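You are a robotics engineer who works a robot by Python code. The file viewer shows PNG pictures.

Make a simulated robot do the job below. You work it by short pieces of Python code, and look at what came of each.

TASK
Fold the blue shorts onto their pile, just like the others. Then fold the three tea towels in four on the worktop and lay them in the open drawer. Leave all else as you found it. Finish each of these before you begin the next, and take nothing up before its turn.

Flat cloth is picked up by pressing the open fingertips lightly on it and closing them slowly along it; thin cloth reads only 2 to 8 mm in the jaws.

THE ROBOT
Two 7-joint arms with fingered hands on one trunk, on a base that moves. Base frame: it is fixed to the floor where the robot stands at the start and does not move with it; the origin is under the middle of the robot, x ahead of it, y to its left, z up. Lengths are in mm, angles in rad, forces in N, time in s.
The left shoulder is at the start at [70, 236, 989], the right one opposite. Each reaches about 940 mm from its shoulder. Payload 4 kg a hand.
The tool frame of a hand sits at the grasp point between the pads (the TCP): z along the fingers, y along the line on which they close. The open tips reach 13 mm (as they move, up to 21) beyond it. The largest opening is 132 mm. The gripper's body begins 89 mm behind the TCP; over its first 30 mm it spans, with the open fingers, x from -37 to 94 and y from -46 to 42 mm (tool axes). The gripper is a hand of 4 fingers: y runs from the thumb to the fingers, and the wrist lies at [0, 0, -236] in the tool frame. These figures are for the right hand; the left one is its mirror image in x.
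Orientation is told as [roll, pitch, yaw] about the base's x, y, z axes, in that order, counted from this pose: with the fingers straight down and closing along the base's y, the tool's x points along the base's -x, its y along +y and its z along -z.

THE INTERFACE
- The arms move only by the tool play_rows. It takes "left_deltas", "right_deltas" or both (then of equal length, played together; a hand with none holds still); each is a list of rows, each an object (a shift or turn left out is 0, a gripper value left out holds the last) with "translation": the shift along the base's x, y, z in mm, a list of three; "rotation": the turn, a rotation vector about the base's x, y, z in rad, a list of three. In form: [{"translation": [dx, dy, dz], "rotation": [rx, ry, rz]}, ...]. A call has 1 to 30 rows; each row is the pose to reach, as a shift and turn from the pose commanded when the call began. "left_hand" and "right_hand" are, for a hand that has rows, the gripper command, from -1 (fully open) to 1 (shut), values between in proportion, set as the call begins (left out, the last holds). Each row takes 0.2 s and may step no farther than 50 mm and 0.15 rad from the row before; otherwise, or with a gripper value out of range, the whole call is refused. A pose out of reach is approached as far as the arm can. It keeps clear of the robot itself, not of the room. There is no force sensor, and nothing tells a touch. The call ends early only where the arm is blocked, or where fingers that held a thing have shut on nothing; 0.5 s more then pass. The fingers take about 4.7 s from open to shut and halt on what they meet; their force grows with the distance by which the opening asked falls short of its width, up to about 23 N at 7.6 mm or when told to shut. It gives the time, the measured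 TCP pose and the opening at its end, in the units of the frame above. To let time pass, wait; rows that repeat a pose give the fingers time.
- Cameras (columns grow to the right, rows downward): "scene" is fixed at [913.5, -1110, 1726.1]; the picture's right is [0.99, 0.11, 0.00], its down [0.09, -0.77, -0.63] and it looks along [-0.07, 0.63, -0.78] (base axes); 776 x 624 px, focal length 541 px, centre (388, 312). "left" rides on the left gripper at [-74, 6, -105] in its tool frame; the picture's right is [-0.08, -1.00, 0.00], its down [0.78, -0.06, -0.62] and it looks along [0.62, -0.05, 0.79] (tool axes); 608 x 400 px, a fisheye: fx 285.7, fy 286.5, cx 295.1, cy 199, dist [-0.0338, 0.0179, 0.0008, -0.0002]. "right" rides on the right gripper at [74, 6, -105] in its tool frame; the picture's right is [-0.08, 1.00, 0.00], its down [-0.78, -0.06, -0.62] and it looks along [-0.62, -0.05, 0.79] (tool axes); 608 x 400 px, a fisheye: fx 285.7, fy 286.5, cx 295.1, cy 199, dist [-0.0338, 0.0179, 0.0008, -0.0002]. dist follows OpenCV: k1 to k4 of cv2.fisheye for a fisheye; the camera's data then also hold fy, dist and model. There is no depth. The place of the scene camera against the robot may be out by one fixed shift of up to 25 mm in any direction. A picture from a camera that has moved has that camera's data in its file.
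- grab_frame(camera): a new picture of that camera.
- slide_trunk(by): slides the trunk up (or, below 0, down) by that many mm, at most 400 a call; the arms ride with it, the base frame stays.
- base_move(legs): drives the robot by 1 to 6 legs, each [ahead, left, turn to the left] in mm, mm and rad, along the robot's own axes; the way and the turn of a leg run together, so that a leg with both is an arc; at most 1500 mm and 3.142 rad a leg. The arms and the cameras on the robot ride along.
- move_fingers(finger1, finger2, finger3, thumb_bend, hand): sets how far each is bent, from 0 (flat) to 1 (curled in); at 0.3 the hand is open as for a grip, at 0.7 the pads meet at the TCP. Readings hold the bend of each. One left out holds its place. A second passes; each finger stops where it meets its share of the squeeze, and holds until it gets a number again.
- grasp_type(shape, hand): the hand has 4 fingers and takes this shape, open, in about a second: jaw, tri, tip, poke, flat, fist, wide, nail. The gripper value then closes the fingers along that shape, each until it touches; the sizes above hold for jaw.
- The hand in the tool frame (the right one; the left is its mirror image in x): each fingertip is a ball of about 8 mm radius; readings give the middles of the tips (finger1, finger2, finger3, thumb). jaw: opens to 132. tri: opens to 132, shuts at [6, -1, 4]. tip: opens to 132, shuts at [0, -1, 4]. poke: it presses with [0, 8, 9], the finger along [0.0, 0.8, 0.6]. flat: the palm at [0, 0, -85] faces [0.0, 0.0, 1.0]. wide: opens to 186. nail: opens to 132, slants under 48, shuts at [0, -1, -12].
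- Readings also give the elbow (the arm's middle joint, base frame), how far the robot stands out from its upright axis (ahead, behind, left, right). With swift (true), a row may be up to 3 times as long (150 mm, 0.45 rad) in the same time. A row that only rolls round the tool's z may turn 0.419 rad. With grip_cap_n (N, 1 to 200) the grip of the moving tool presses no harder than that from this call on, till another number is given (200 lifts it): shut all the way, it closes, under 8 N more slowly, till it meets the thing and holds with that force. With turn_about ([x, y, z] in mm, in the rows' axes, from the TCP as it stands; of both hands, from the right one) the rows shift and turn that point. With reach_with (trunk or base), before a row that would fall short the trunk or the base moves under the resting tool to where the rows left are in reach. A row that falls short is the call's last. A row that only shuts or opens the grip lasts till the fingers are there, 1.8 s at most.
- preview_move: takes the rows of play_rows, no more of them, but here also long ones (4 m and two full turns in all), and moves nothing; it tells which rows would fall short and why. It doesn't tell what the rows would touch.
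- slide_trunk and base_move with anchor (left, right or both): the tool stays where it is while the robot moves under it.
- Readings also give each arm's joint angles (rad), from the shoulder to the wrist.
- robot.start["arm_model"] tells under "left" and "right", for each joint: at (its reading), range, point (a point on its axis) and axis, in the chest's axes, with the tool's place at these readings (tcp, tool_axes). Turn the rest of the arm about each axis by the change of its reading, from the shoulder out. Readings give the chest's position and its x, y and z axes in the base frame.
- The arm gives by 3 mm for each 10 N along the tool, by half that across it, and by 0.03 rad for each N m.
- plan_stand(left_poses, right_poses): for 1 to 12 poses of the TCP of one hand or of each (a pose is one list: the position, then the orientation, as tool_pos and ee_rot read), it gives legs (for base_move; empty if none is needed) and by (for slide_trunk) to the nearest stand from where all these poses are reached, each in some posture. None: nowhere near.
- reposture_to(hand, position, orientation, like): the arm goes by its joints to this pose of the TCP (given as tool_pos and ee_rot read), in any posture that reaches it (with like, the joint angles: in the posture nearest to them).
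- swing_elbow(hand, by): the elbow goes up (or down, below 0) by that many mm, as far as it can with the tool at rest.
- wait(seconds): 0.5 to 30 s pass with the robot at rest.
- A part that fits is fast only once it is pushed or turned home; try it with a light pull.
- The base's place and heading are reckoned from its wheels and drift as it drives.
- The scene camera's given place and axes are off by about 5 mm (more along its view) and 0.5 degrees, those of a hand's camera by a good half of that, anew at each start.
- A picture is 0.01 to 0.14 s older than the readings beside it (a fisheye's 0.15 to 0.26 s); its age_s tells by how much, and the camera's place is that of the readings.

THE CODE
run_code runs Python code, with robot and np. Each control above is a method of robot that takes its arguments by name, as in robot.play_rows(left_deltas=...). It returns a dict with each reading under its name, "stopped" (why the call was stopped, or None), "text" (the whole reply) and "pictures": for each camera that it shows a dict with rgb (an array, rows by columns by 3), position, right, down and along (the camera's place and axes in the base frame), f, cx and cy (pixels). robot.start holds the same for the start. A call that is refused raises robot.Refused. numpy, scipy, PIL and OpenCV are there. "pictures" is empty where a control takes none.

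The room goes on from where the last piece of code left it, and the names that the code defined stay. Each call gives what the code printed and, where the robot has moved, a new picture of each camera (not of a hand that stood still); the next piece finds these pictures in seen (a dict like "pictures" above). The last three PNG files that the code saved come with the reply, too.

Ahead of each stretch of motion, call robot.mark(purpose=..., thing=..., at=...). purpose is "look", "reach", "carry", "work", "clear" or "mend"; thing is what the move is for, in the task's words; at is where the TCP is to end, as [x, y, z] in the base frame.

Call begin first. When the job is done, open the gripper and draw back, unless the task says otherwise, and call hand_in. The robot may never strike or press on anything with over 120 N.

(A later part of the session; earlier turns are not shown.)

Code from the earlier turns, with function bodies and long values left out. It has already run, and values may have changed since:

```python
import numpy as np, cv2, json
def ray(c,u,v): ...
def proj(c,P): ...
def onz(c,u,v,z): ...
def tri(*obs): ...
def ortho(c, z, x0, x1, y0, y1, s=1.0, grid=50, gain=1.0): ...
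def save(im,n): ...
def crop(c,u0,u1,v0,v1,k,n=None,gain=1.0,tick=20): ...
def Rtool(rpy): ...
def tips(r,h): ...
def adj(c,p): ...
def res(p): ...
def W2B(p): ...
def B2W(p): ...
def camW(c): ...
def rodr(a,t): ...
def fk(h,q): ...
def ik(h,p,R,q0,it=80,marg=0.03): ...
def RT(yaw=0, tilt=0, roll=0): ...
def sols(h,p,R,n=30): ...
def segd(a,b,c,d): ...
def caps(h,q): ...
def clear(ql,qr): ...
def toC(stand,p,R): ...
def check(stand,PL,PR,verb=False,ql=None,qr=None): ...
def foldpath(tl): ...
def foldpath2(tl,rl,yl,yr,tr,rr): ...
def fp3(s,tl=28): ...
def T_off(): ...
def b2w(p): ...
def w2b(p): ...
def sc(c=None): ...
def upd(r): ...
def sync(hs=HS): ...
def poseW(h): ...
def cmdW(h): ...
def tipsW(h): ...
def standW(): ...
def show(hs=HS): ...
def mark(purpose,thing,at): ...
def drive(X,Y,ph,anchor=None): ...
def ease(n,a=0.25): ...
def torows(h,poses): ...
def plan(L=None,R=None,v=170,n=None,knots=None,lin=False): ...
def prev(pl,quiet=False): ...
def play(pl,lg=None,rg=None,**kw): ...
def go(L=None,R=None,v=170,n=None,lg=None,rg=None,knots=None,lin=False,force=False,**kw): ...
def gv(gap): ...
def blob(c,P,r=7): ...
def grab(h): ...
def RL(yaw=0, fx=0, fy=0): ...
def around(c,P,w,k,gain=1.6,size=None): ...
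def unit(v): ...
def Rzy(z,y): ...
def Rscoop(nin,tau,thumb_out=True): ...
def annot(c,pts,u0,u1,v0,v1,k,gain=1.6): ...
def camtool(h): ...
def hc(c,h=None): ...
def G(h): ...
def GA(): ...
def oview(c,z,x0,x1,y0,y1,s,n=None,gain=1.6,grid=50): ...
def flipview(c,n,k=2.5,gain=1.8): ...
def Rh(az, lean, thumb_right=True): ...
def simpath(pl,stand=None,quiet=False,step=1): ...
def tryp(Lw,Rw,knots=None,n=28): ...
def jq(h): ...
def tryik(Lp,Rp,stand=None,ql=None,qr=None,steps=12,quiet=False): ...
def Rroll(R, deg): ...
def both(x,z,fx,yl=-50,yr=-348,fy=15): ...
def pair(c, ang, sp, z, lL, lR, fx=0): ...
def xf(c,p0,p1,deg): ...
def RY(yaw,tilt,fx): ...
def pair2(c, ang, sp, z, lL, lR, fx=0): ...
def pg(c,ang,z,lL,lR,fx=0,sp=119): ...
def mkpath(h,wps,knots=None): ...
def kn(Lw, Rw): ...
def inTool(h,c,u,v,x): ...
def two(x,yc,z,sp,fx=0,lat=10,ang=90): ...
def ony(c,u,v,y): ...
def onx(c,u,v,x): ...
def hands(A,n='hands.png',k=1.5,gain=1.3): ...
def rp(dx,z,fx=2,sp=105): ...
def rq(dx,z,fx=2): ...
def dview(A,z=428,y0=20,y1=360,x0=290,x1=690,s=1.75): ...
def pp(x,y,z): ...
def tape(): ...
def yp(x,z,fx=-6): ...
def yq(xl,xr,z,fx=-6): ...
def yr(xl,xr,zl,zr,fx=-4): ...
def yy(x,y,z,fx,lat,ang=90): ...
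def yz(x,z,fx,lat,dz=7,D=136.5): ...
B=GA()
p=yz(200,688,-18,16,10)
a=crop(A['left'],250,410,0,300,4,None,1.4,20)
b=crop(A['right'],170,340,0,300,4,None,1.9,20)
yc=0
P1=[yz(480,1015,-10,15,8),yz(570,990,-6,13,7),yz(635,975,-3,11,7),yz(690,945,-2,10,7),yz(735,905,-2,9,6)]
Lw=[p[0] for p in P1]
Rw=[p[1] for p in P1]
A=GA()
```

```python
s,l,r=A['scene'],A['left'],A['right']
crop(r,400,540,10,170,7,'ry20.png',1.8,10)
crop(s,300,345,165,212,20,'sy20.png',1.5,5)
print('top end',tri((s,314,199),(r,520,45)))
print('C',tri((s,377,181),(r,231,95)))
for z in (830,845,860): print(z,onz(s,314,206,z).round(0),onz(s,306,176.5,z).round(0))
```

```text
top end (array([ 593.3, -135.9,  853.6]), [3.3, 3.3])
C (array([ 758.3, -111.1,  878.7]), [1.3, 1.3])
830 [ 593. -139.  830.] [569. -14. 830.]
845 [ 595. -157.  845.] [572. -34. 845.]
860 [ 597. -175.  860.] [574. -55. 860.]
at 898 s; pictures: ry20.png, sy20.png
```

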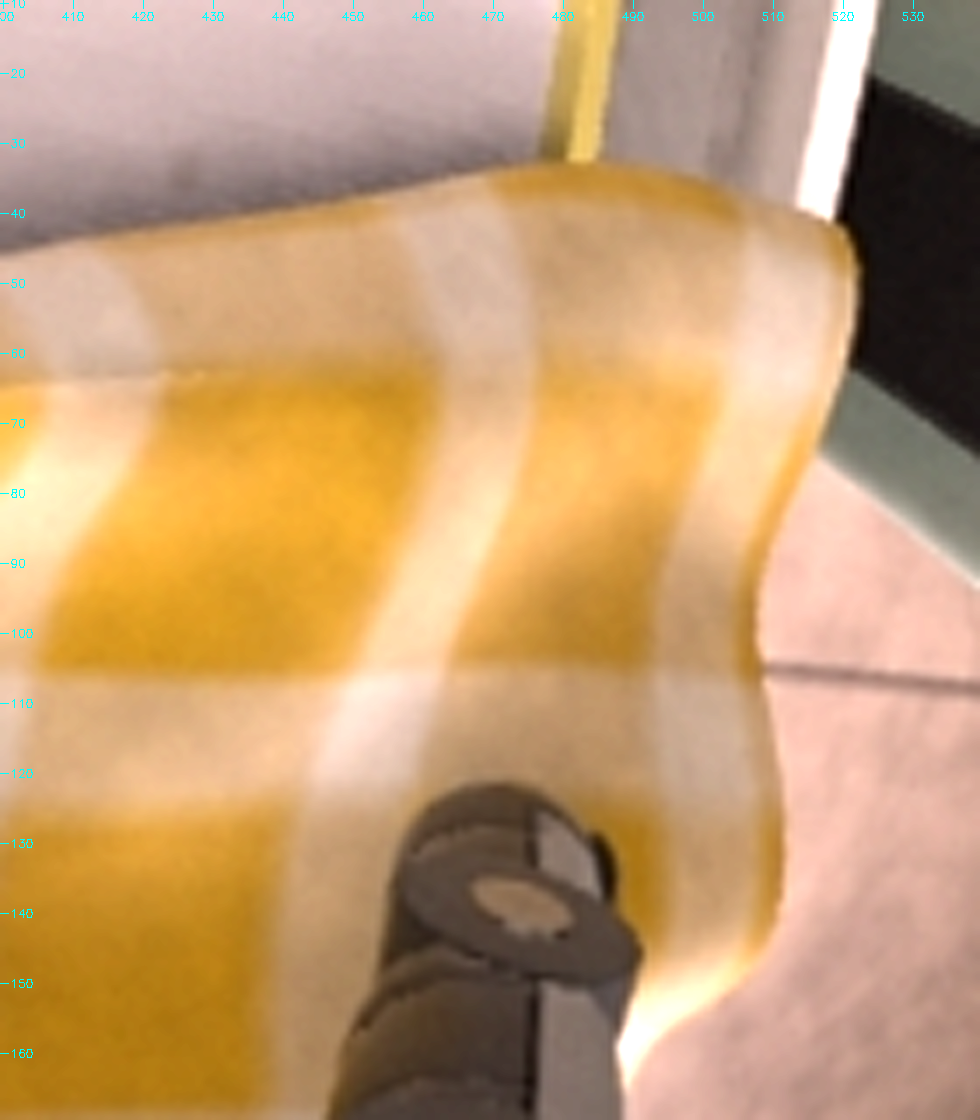

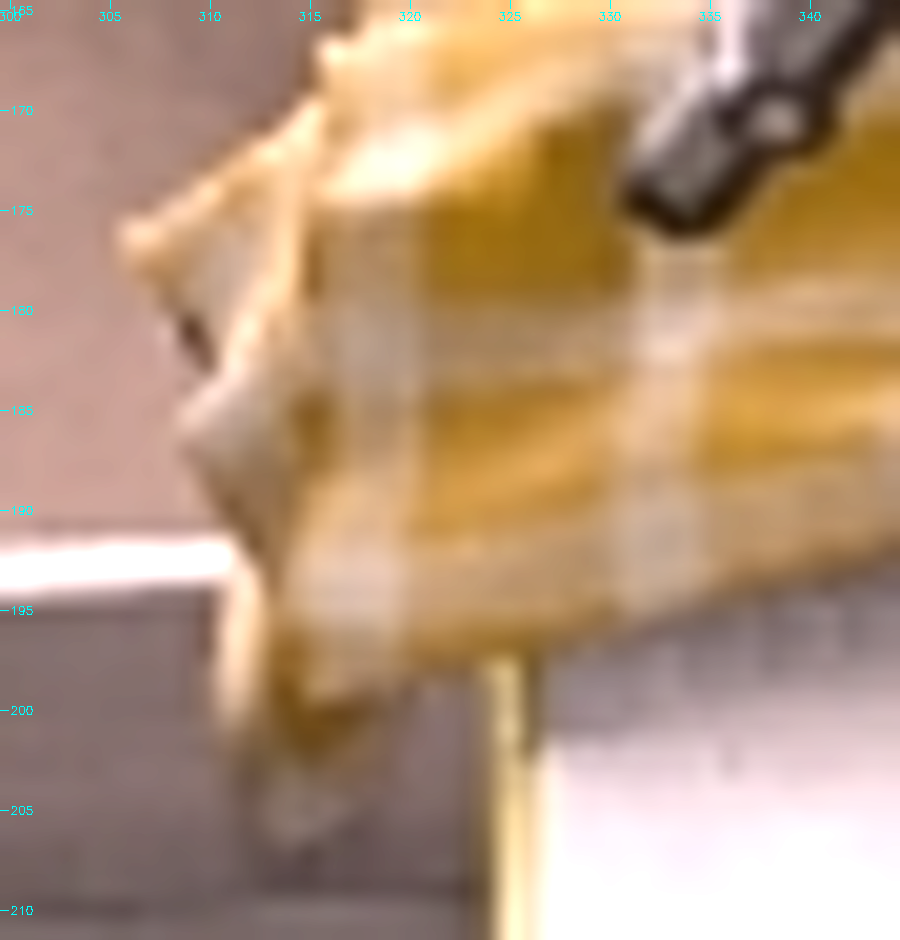

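```python
b=cmdW('right')
mark('reach','yellow tea towel',[590,-150,915])
go(None,[(b[0]+[3,0,0],b[1])],n=4,rg=gv(30))
Rw=[(b[0]+[3,-6,32],b[1]),(np.array([680,-140,955.]),RT(48,10,10)),(np.array([592,-160,925.]),RT(0,12,22))]
go(None,Rw,v=190,rg=gv(62))
show()
A=GA();hands(A)
crop(A['right'],170,450,40,260,5,'ry21.png',1.7,20);
```

```text
left W [736.5  65.6 910.9] cmd [735.  68. 911.] z [-0.03 -0.16 -0.99] y [-1.   -0.    0.03] gap 0.0 q [ 1.67  0.39 -2.03  1.36 -1.05  0.29 -0.54]
right W [ 593.2 -161.8  924.6] cmd [ 592. -160.  925.] z [ 0.21  0.37 -0.91] y [-0.    0.93  0.38] gap 61.0 q [ 1.45  0.92 -1.76  2.17 -0.92 -0.28  1.15]
stand [ 134.5  -38.1   -0.6 1303.2] t 903.8
at 904 s; pictures: scene, right, hands.png, ry21.png
```

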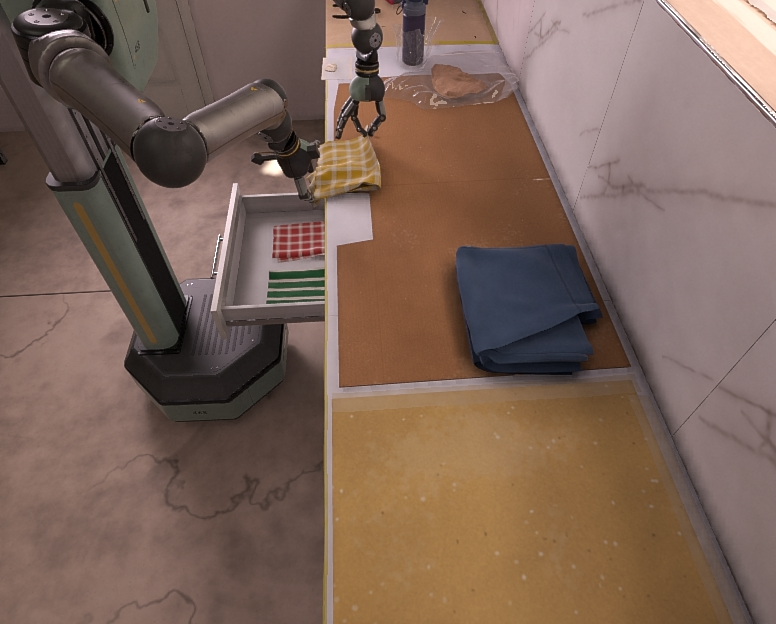

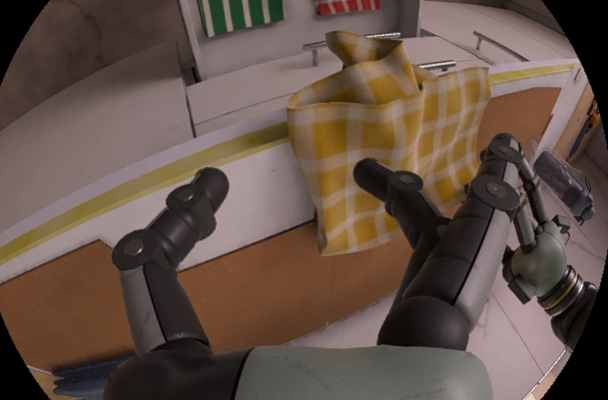

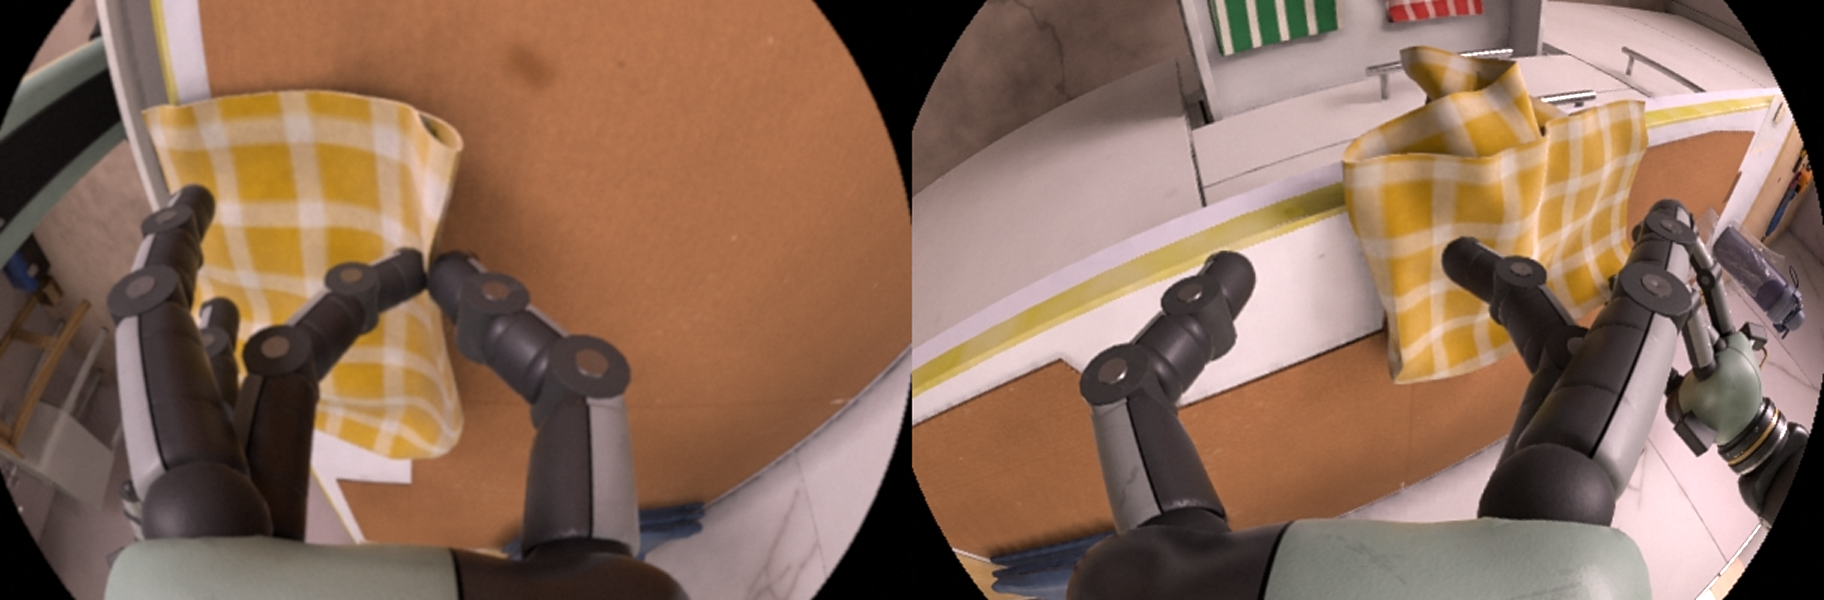

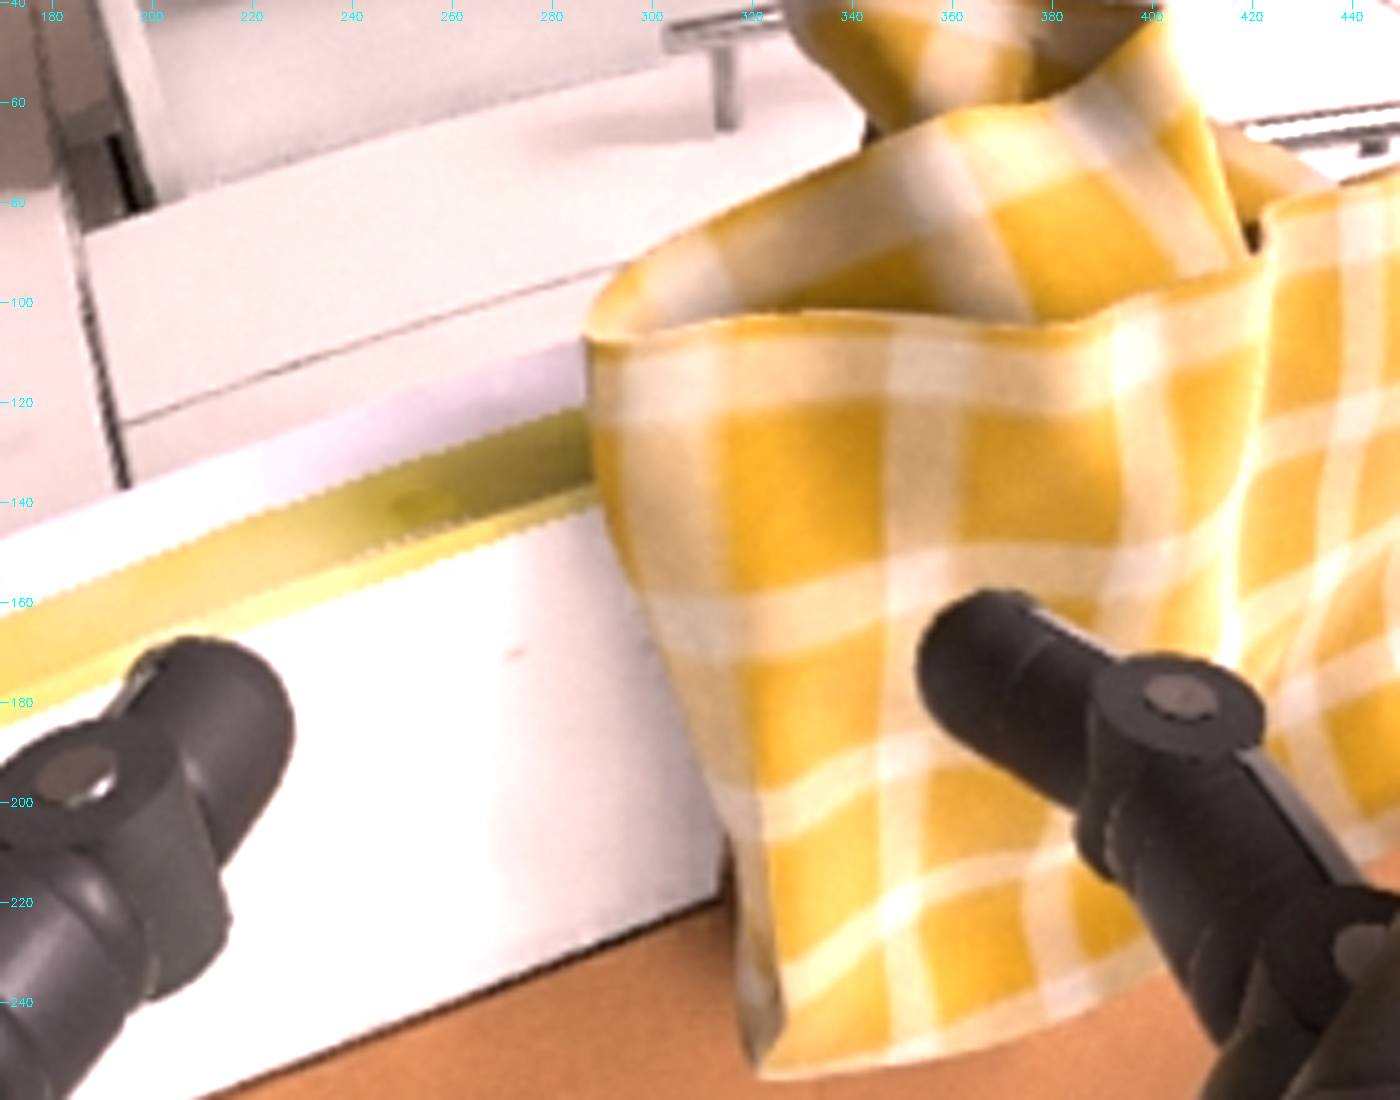

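```python
s,l,r=A['scene'],A['left'],A['right']
crop(s,296,390,130,215,11,'sy22.png',1.4,5)
for q in [(313,198),(313.5,195),(314,200)]:
    print(q,tri((s,*q),(r,287.5,105)))
print('stripe6/hem stripe',tri((s,317,194),(r,303,115)),'next',tri((s,332,191),(r,308,165)))
print('table edge',onz(r,270,143,851).round(1))
```

```text
(313, 198) (array([ 593.8, -137. ,  855.7]), [1.3, 1.3])
(313.5, 195) (array([ 593.7, -136.4,  861.2]), [2.1, 2.1])
(314, 200) (array([ 596.4, -135.9,  849.6]), [2.7, 2.7])
stripe6/hem stripe (array([ 603.7, -127.3,  859.3]), [0.6, 0.6]) next (array([ 642.4, -129.8,  868.6]), [0.7, 0.7])
table edge [ 626.  -151.1  851. ]
at 904 s; pictures: sy22.png
```

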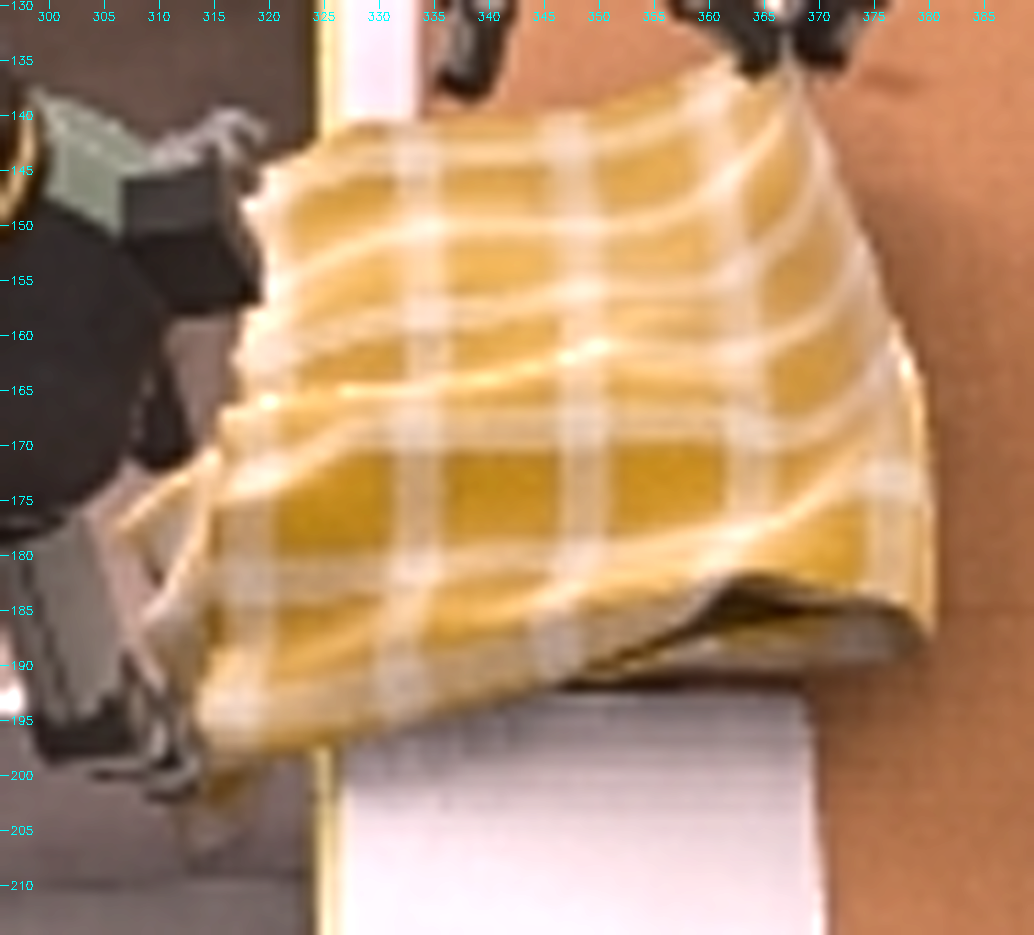

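```python
Re=RT(0,12,48)
Rw=[(np.array([602,-163,890.]),RT(0,12,44)),(np.array([606,-140,870.]),Re),(np.array([608,-125,859.]),Re)]
mark('reach','yellow tea towel',[608,-125,859])
go(None,Rw,v=110,rg=gv(42))
B=GA()
go(None,[Rw[-1]],n=9,rg=1)
show()
A=GA()
save(np.hstack([crop(B['right'],190,410,70,270,4,None,1.7,20),crop(A['right'],190,410,70,270,4,None,1.7,20)]),'ry23.png')
```

```text
left W [736.3  65.2 910.8] cmd [735.  68. 911.] z [-0.03 -0.16 -0.99] y [-1.   -0.    0.03] gap 0.0 q [ 1.67  0.39 -2.03  1.36 -1.05  0.29 -0.54]
right W [ 609.  -126.6  858.4] cmd [ 608. -125.  859.] z [ 0.21  0.73 -0.65] y [-0.    0.67  0.74] gap 0.0 q [ 1.1   0.99 -1.76  1.91 -0.34  0.04  0.76]
stand [ 134.5  -38.1   -0.6 1303.2] t 911.0
at 911 s; pictures: scene, right, ry23.png
```

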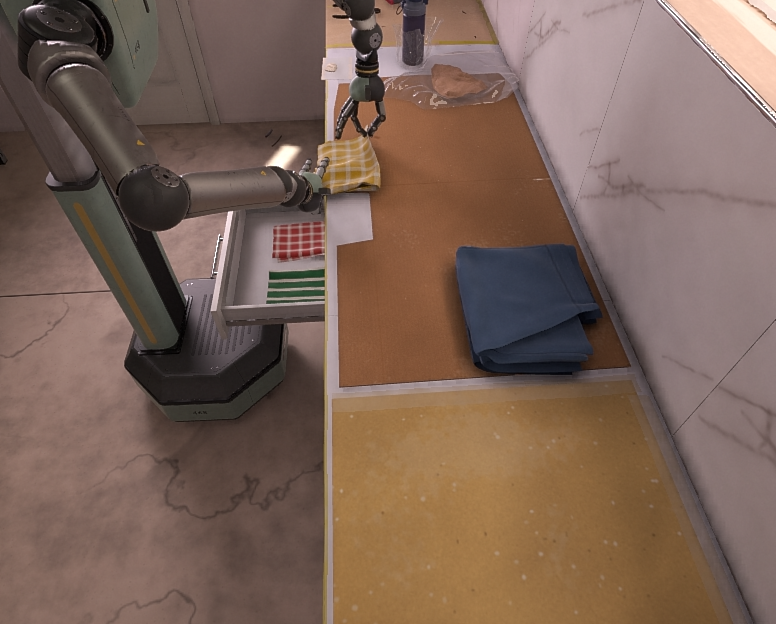

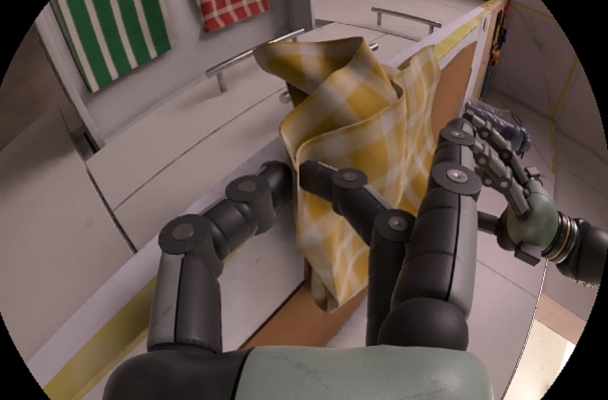

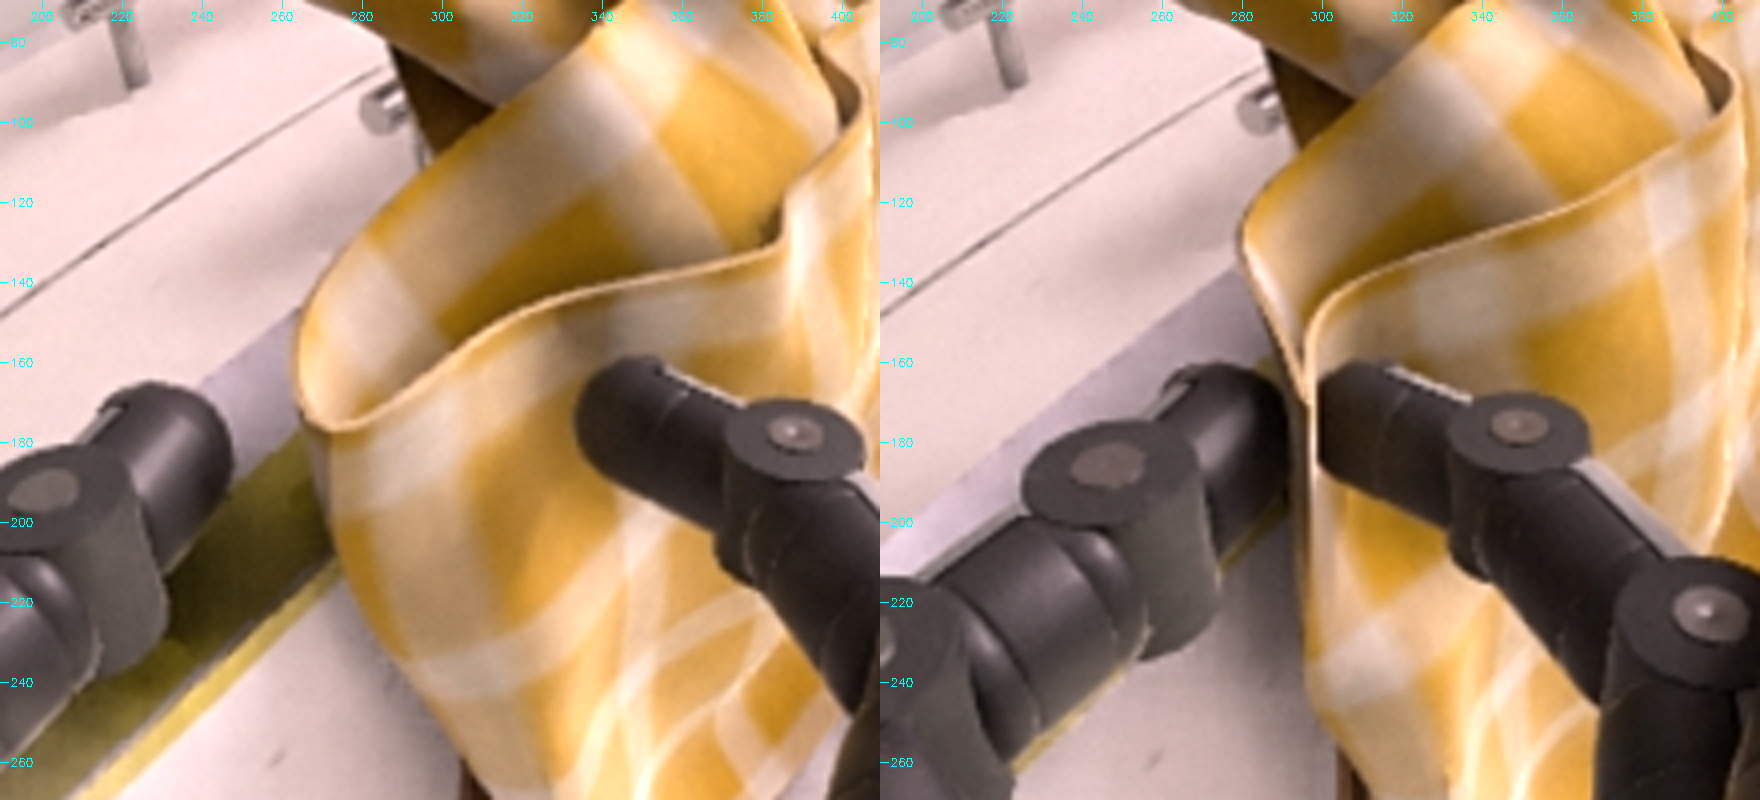

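```python
import inspect
A=GA()
print(type(A), A.keys() if hasattr(A,'keys') else None)
show()
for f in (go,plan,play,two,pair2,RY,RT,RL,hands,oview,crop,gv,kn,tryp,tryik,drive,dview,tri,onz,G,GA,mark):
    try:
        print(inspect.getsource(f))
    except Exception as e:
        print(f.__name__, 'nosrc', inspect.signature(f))
```

```text
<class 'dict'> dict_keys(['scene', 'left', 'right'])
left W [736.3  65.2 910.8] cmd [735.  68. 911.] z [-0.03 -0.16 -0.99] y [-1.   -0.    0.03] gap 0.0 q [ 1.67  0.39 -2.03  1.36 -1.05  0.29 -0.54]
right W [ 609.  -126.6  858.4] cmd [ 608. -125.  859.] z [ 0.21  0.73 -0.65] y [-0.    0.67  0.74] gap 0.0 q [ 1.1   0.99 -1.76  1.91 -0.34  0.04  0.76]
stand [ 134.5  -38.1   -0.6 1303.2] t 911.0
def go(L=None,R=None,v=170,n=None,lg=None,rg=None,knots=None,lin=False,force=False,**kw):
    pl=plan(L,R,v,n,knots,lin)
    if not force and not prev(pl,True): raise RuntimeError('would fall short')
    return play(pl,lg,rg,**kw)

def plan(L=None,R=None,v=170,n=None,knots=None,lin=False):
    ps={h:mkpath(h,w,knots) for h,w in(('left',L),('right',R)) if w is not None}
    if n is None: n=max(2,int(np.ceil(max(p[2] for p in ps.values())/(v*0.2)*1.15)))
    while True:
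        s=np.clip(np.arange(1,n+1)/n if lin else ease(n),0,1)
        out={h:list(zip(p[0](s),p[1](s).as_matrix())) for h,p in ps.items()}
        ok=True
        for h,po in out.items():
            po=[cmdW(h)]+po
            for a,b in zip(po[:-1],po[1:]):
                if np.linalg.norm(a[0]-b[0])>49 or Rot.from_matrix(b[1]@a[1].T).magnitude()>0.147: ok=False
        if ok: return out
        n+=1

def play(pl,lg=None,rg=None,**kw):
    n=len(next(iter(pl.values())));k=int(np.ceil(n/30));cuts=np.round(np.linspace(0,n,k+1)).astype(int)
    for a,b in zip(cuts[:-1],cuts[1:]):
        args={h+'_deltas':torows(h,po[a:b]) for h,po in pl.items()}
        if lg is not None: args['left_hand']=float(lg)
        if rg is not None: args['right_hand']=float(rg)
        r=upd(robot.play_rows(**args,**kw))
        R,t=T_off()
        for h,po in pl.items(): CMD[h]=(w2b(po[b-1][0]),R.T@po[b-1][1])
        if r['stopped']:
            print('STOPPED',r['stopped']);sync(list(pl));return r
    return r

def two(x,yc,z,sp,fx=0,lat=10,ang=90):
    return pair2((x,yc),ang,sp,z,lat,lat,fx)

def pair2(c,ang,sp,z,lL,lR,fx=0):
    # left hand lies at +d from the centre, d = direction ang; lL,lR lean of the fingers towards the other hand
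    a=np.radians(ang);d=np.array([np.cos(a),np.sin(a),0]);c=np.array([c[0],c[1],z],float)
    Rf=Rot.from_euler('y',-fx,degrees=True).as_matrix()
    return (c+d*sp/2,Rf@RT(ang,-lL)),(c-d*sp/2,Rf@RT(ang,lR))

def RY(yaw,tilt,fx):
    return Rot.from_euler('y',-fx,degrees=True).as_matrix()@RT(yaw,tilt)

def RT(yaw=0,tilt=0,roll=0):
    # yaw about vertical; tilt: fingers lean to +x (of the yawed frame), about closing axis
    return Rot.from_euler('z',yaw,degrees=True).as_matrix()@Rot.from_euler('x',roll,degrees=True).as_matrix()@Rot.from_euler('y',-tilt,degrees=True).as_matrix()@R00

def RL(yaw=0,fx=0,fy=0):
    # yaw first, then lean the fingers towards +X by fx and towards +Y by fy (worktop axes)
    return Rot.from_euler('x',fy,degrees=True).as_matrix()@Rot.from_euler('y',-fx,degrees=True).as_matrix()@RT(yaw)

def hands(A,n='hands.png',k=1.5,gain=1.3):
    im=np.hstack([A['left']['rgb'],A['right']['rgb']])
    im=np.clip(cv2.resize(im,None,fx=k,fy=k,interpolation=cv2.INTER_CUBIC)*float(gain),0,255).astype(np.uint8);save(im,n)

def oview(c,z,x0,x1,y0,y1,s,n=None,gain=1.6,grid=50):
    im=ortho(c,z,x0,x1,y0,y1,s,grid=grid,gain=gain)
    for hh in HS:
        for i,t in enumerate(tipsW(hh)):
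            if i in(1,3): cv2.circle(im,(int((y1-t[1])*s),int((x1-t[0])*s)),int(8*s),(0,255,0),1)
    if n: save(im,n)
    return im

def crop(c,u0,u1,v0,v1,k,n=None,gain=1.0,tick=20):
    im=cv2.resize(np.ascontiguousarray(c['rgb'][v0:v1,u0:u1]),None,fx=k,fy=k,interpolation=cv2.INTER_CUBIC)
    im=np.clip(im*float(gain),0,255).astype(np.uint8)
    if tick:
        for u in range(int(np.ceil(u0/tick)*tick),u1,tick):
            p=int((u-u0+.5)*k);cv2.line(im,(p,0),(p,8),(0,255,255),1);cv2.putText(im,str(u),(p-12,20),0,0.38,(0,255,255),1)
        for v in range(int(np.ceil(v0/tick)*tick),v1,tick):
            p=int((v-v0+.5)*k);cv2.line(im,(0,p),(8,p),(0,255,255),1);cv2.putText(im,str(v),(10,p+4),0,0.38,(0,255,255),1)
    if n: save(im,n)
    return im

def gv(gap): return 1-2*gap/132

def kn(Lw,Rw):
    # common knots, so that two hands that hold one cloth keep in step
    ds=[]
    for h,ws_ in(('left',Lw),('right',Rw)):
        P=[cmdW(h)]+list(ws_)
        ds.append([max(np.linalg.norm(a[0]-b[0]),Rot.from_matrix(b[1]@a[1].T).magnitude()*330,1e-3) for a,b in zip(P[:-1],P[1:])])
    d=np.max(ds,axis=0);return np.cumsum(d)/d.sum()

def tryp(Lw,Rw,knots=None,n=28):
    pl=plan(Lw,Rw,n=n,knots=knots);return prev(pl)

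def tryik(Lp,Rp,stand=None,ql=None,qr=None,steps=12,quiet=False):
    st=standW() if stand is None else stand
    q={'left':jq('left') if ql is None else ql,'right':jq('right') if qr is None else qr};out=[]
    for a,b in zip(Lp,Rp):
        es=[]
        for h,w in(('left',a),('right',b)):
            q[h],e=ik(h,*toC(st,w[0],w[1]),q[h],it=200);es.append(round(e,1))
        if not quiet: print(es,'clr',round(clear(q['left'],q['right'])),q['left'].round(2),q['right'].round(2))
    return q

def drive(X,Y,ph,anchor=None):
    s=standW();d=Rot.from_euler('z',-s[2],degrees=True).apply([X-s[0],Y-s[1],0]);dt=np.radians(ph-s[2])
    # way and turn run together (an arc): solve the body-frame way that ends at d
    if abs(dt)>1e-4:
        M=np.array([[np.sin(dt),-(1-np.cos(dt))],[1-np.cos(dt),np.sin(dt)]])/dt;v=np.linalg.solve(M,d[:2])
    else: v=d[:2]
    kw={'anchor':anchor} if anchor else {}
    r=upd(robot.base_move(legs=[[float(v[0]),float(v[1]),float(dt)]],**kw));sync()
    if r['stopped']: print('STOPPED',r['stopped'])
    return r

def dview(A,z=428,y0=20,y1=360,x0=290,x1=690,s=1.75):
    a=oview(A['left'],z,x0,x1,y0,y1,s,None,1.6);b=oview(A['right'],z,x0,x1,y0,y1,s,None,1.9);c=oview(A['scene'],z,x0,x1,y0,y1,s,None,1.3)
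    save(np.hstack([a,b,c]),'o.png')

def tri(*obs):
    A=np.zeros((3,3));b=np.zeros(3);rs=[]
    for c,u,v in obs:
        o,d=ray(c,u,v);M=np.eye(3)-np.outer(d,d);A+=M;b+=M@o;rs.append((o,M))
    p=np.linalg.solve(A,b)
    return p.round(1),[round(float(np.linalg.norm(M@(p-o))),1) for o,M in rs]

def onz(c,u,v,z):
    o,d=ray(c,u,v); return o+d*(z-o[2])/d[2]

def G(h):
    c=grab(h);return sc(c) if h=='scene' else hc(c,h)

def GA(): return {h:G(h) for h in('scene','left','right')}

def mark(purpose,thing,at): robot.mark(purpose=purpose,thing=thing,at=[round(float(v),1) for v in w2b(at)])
at 911 s; pictures: none, as the robot has not moved
```

```python
hands(A,'h300.png')
oview(A['scene'],855,520,1000,-350,300,1.8,'o300.png',1.2)
save(A['scene']['rgb'],'s300.png')
```

```text
at 911 s; pictures: h300.png, o300.png, s300.png
```

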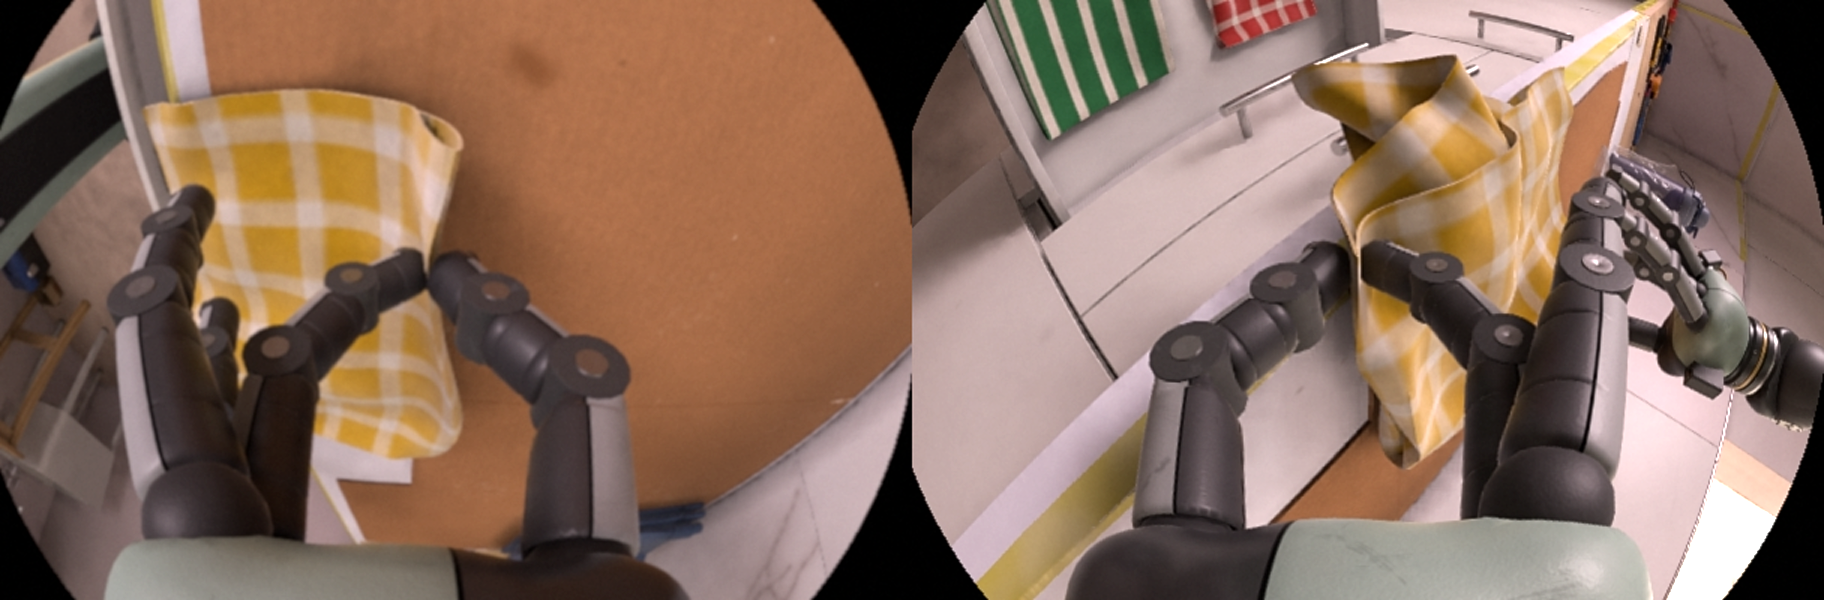

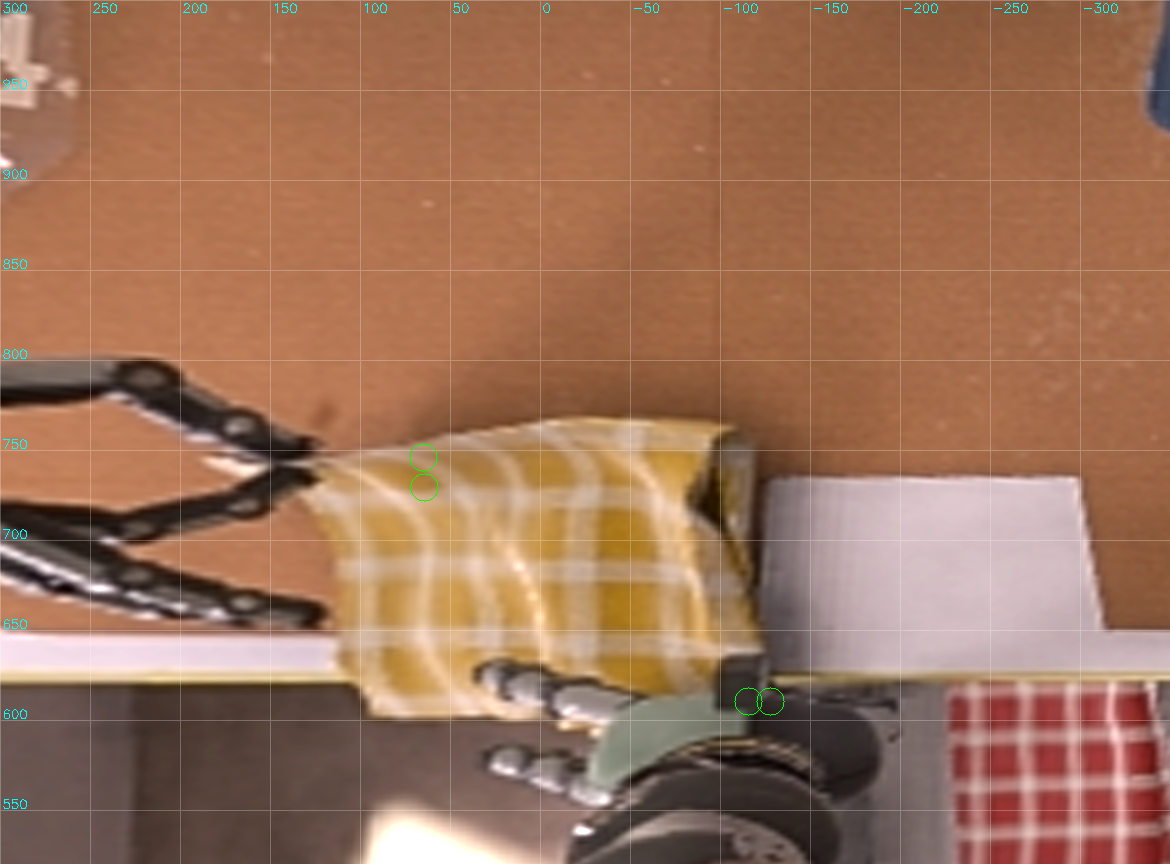

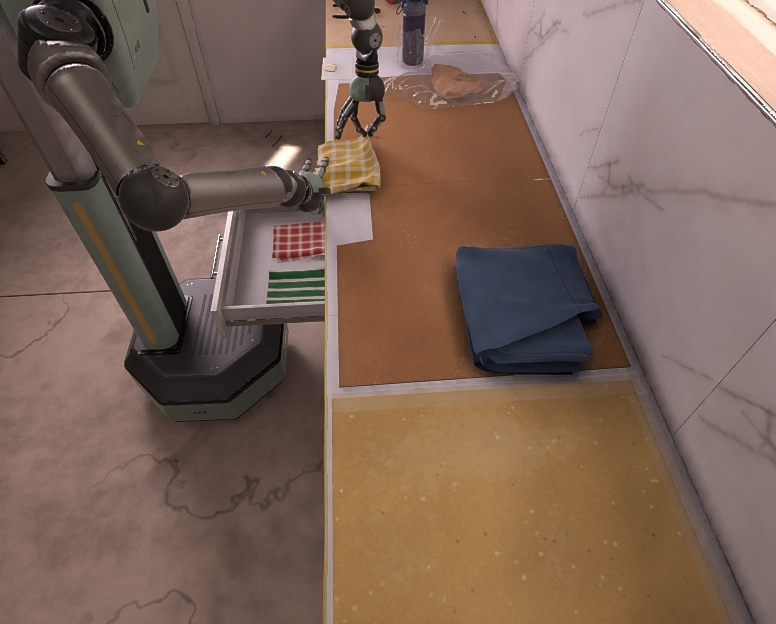

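```python
P=lambda *a: np.array(a,float)
Rw=[(P(625,-128,915),RT(15,18,38)),(P(690,-128,990),RT(55,28,15)),(P(790,-130,1005),RT(90,35,0))]
for yw in (180,160,0,-20):
    print('yaw',yw)
    Lw=[(P(720,70,980),RT(90+(yw-90)*0.2,-10)),(P(660,0,990),RT(90+(yw-90)*0.7,-5)),(P(625,-105,875),RL(yw,10,-5))]
    q=tryik(Lw,Rw)
print(robot.start['arm_model']['left'].keys() if isinstance(robot.start['arm_model']['left'],dict) else robot.start['arm_model']['left'])
```

```text
yaw 180
[np.float64(0.2), np.float64(0.2)] clr 169 [ 1.75  0.5  -1.91  1.56 -1.15  0.19 -0.16] [ 1.31  0.96 -1.74  1.94 -0.61  0.04  0.72]
[np.float64(0.0), np.float64(0.0)] clr 71 [ 1.71  0.33 -1.77  1.69 -1.35  0.05  0.91] [ 1.62  0.76 -1.78  1.76 -0.88  0.22  0.15]
[np.float64(0.2), np.float64(0.1)] clr 110 [ 1.46  0.09 -1.82  1.58 -1.21 -0.27  1.49] [ 1.69  0.5  -1.94  1.2  -0.83  0.64 -0.66]
yaw 160
[np.float64(0.1), np.float64(0.2)] clr 169 [ 1.76  0.49 -1.92  1.55 -1.14  0.22 -0.23] [ 1.31  0.96 -1.74  1.94 -0.61  0.04  0.72]
[np.float64(0.0), np.float64(0.0)] clr 71 [ 1.73  0.33 -1.79  1.7  -1.31  0.08  0.66] [ 1.62  0.76 -1.78  1.76 -0.88  0.22  0.15]
[np.float64(0.2), np.float64(0.1)] clr 110 [ 1.49  0.08 -1.85  1.59 -1.18 -0.25  1.16] [ 1.69  0.5  -1.94  1.2  -0.83  0.64 -0.66]
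yaw 0
[np.float64(0.1), np.float64(0.2)] clr 169 [ 1.82  0.41 -2.05  1.45 -1.1   0.4  -0.8 ] [ 1.31  0.96 -1.74  1.94 -0.61  0.04  0.72]
[np.float64(0.0), np.float64(0.0)] clr 71 [ 1.92  0.21 -2.11  1.59 -1.08  0.42 -1.28] [ 1.62  0.76 -1.78  1.76 -0.88  0.22  0.15]
[np.float64(0.1), np.float64(0.1)] clr 64 [ 1.75 -0.05 -2.2   1.64 -0.86 -0.05 -1.44] [ 1.69  0.5  -1.94  1.2  -0.83  0.64 -0.66]
yaw -20
[np.float64(0.1), np.float64(0.2)] clr 169 [ 1.83  0.4  -2.07  1.44 -1.09  0.42 -0.87] [ 1.31  0.96 -1.74  1.94 -0.61  0.04  0.72]
[np.float64(0.3), np.float64(0.0)] clr 72 [ 1.95  0.17 -2.16  1.58 -1.05  0.46 -1.51] [ 1.62  0.76 -1.78  1.76 -0.88  0.22  0.15]
[np.float64(0.1), np.float64(0.1)] clr 60 [ 1.79 -0.08 -2.25  1.65 -0.8  -0.02 -1.75] [ 1.69  0.5  -1.94  1.2  -0.83  0.64 -0.66]
dict_keys(['at', 'range', 'point', 'axis', 'slides', 'tcp', 'tool_axes'])
at 911 s; pictures: none, as the robot has not moved
```

```python
print(robot.start['arm_model']['left']['range'])
mark('mend','yellow tea towel',P(735,68,900))
r=go(L=[(P(735,68,897),cmdW('left')[1])],n=4,lg=gv(40))
Lw=[(P(722,72,965),RT(100,-10)),(P(670,55,1000),RT(130,-10)),(P(615,10,985),RL(160,8,-12))]
Rw=[(P(620,-128,905),RT(12,16,40)),(P(672,-130,975),RT(50,26,17)),(P(765,-135,1005),RT(88,35,0))]
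mark('mend','yellow tea towel',Rw[-1][0])
r=go(Lw,Rw,v=130,knots=kn(Lw,Rw))
show();A=GA();hands(A,'h301.png');oview(A['scene'],855,520,1000,-350,300,1.8,'o301.png',1.2);
```

```text
[[-1.15192, 2.96706], [-0.40143, 2.56563], [-2.56563, 2.56563], [0.03491, 2.51327], [-1.46608, 1.46608], [-2.00713, 2.00713], [-3.00197, 3.00197]]
left W [616.4   8.4 984.4] cmd [615.  10. 985.] z [ 0.14 -0.2  -0.97] y [-0.34 -0.93  0.15] gap 41.6 q [ 1.68  0.56 -1.74  2.04 -1.21 -0.1   1.14]
right W [ 767.  -137.2 1003.9] cmd [ 765. -135. 1005.] z [ 0.02  0.57 -0.82] y [-1.    0.04 -0.  ] gap 0.0 q [ 1.71  0.6  -1.94  1.41 -0.79  0.54 -0.56]
stand [ 134.5  -38.1   -0.6 1302. ] t 918.3
at 919 s; pictures: scene, right, left, h301.png, o301.png
```

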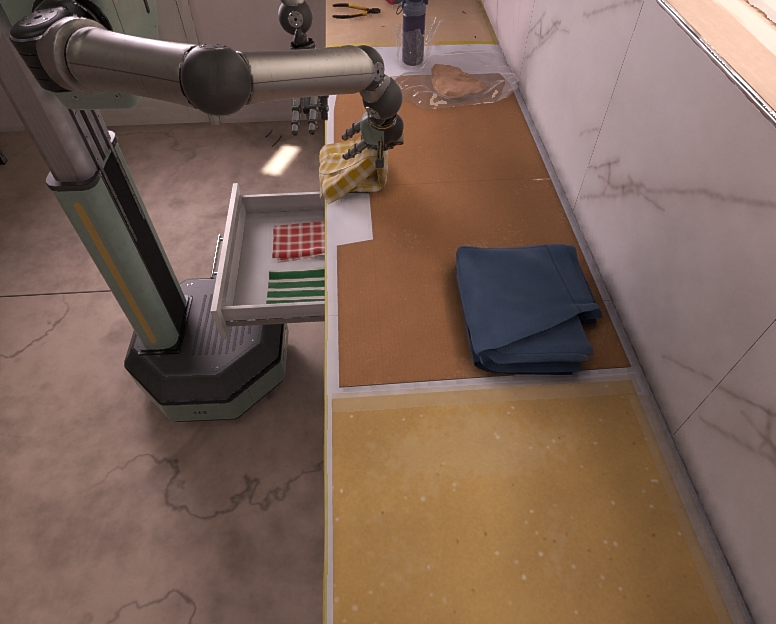

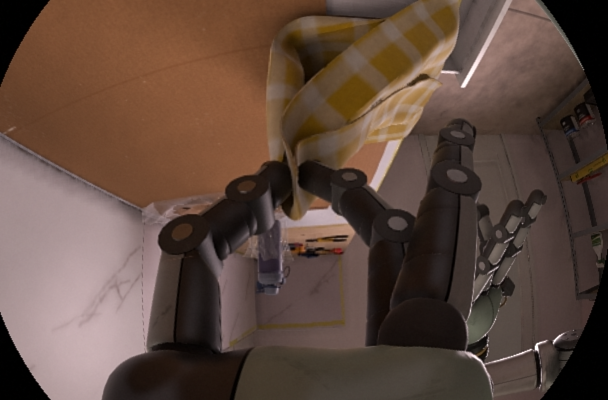

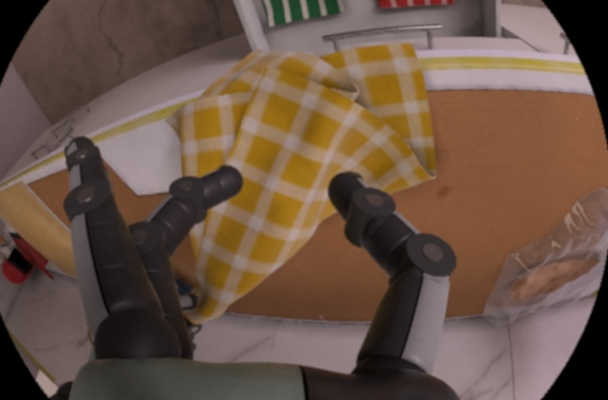

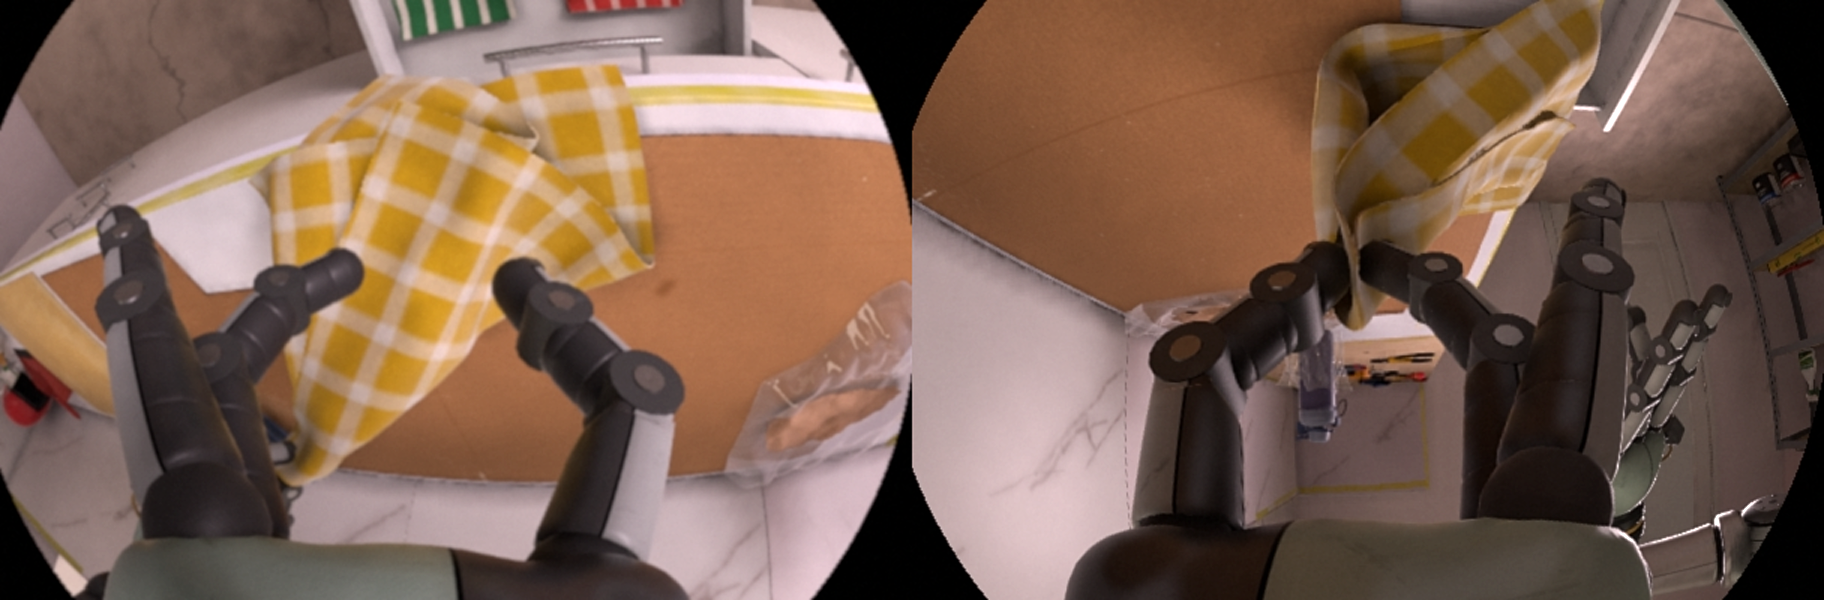

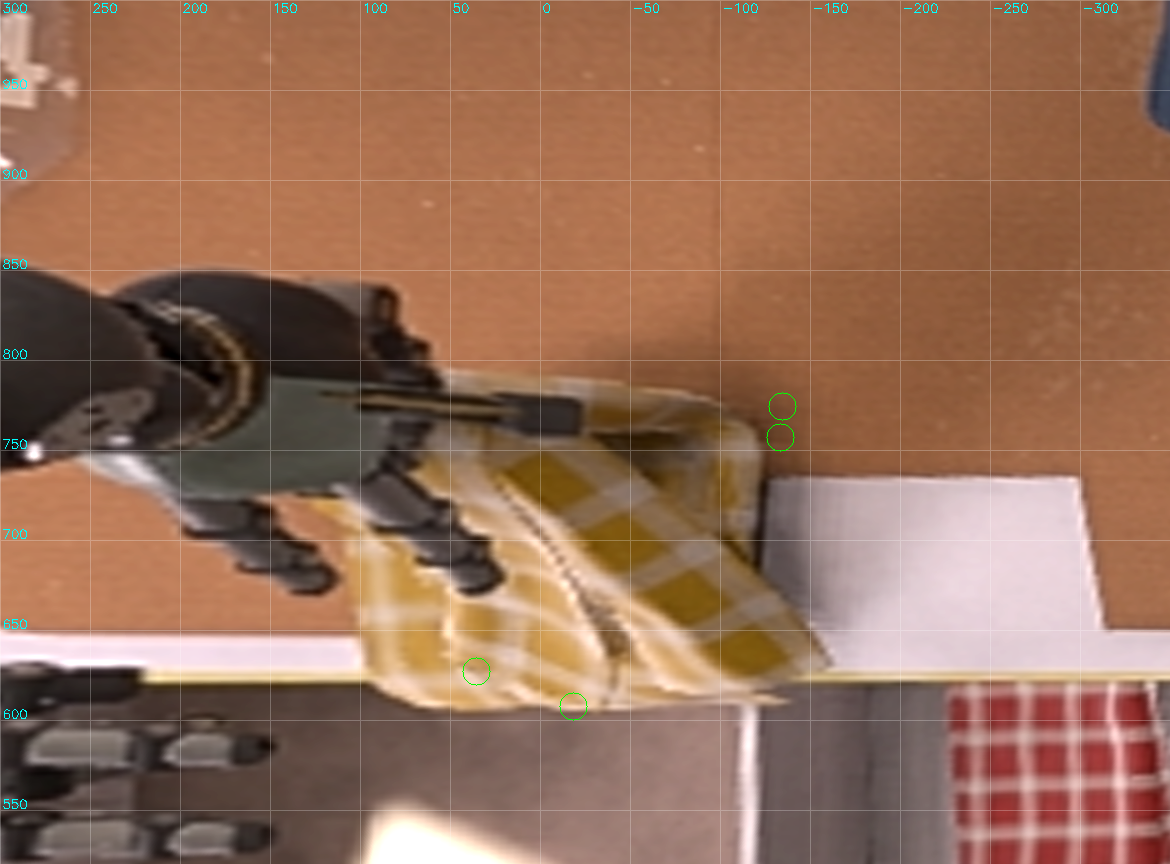

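```python
crop(A['left'],140,460,20,240,4,'c302.png',1.3)
oview(A['left'],858,560,800,-200,140,3.5,'o302.png',1.3,grid=20);
crop(A['right'],240,480,0,220,4,'c302r.png',1.6);
```

```text
at 919 s; pictures: c302.png, o302.png, c302r.png
```

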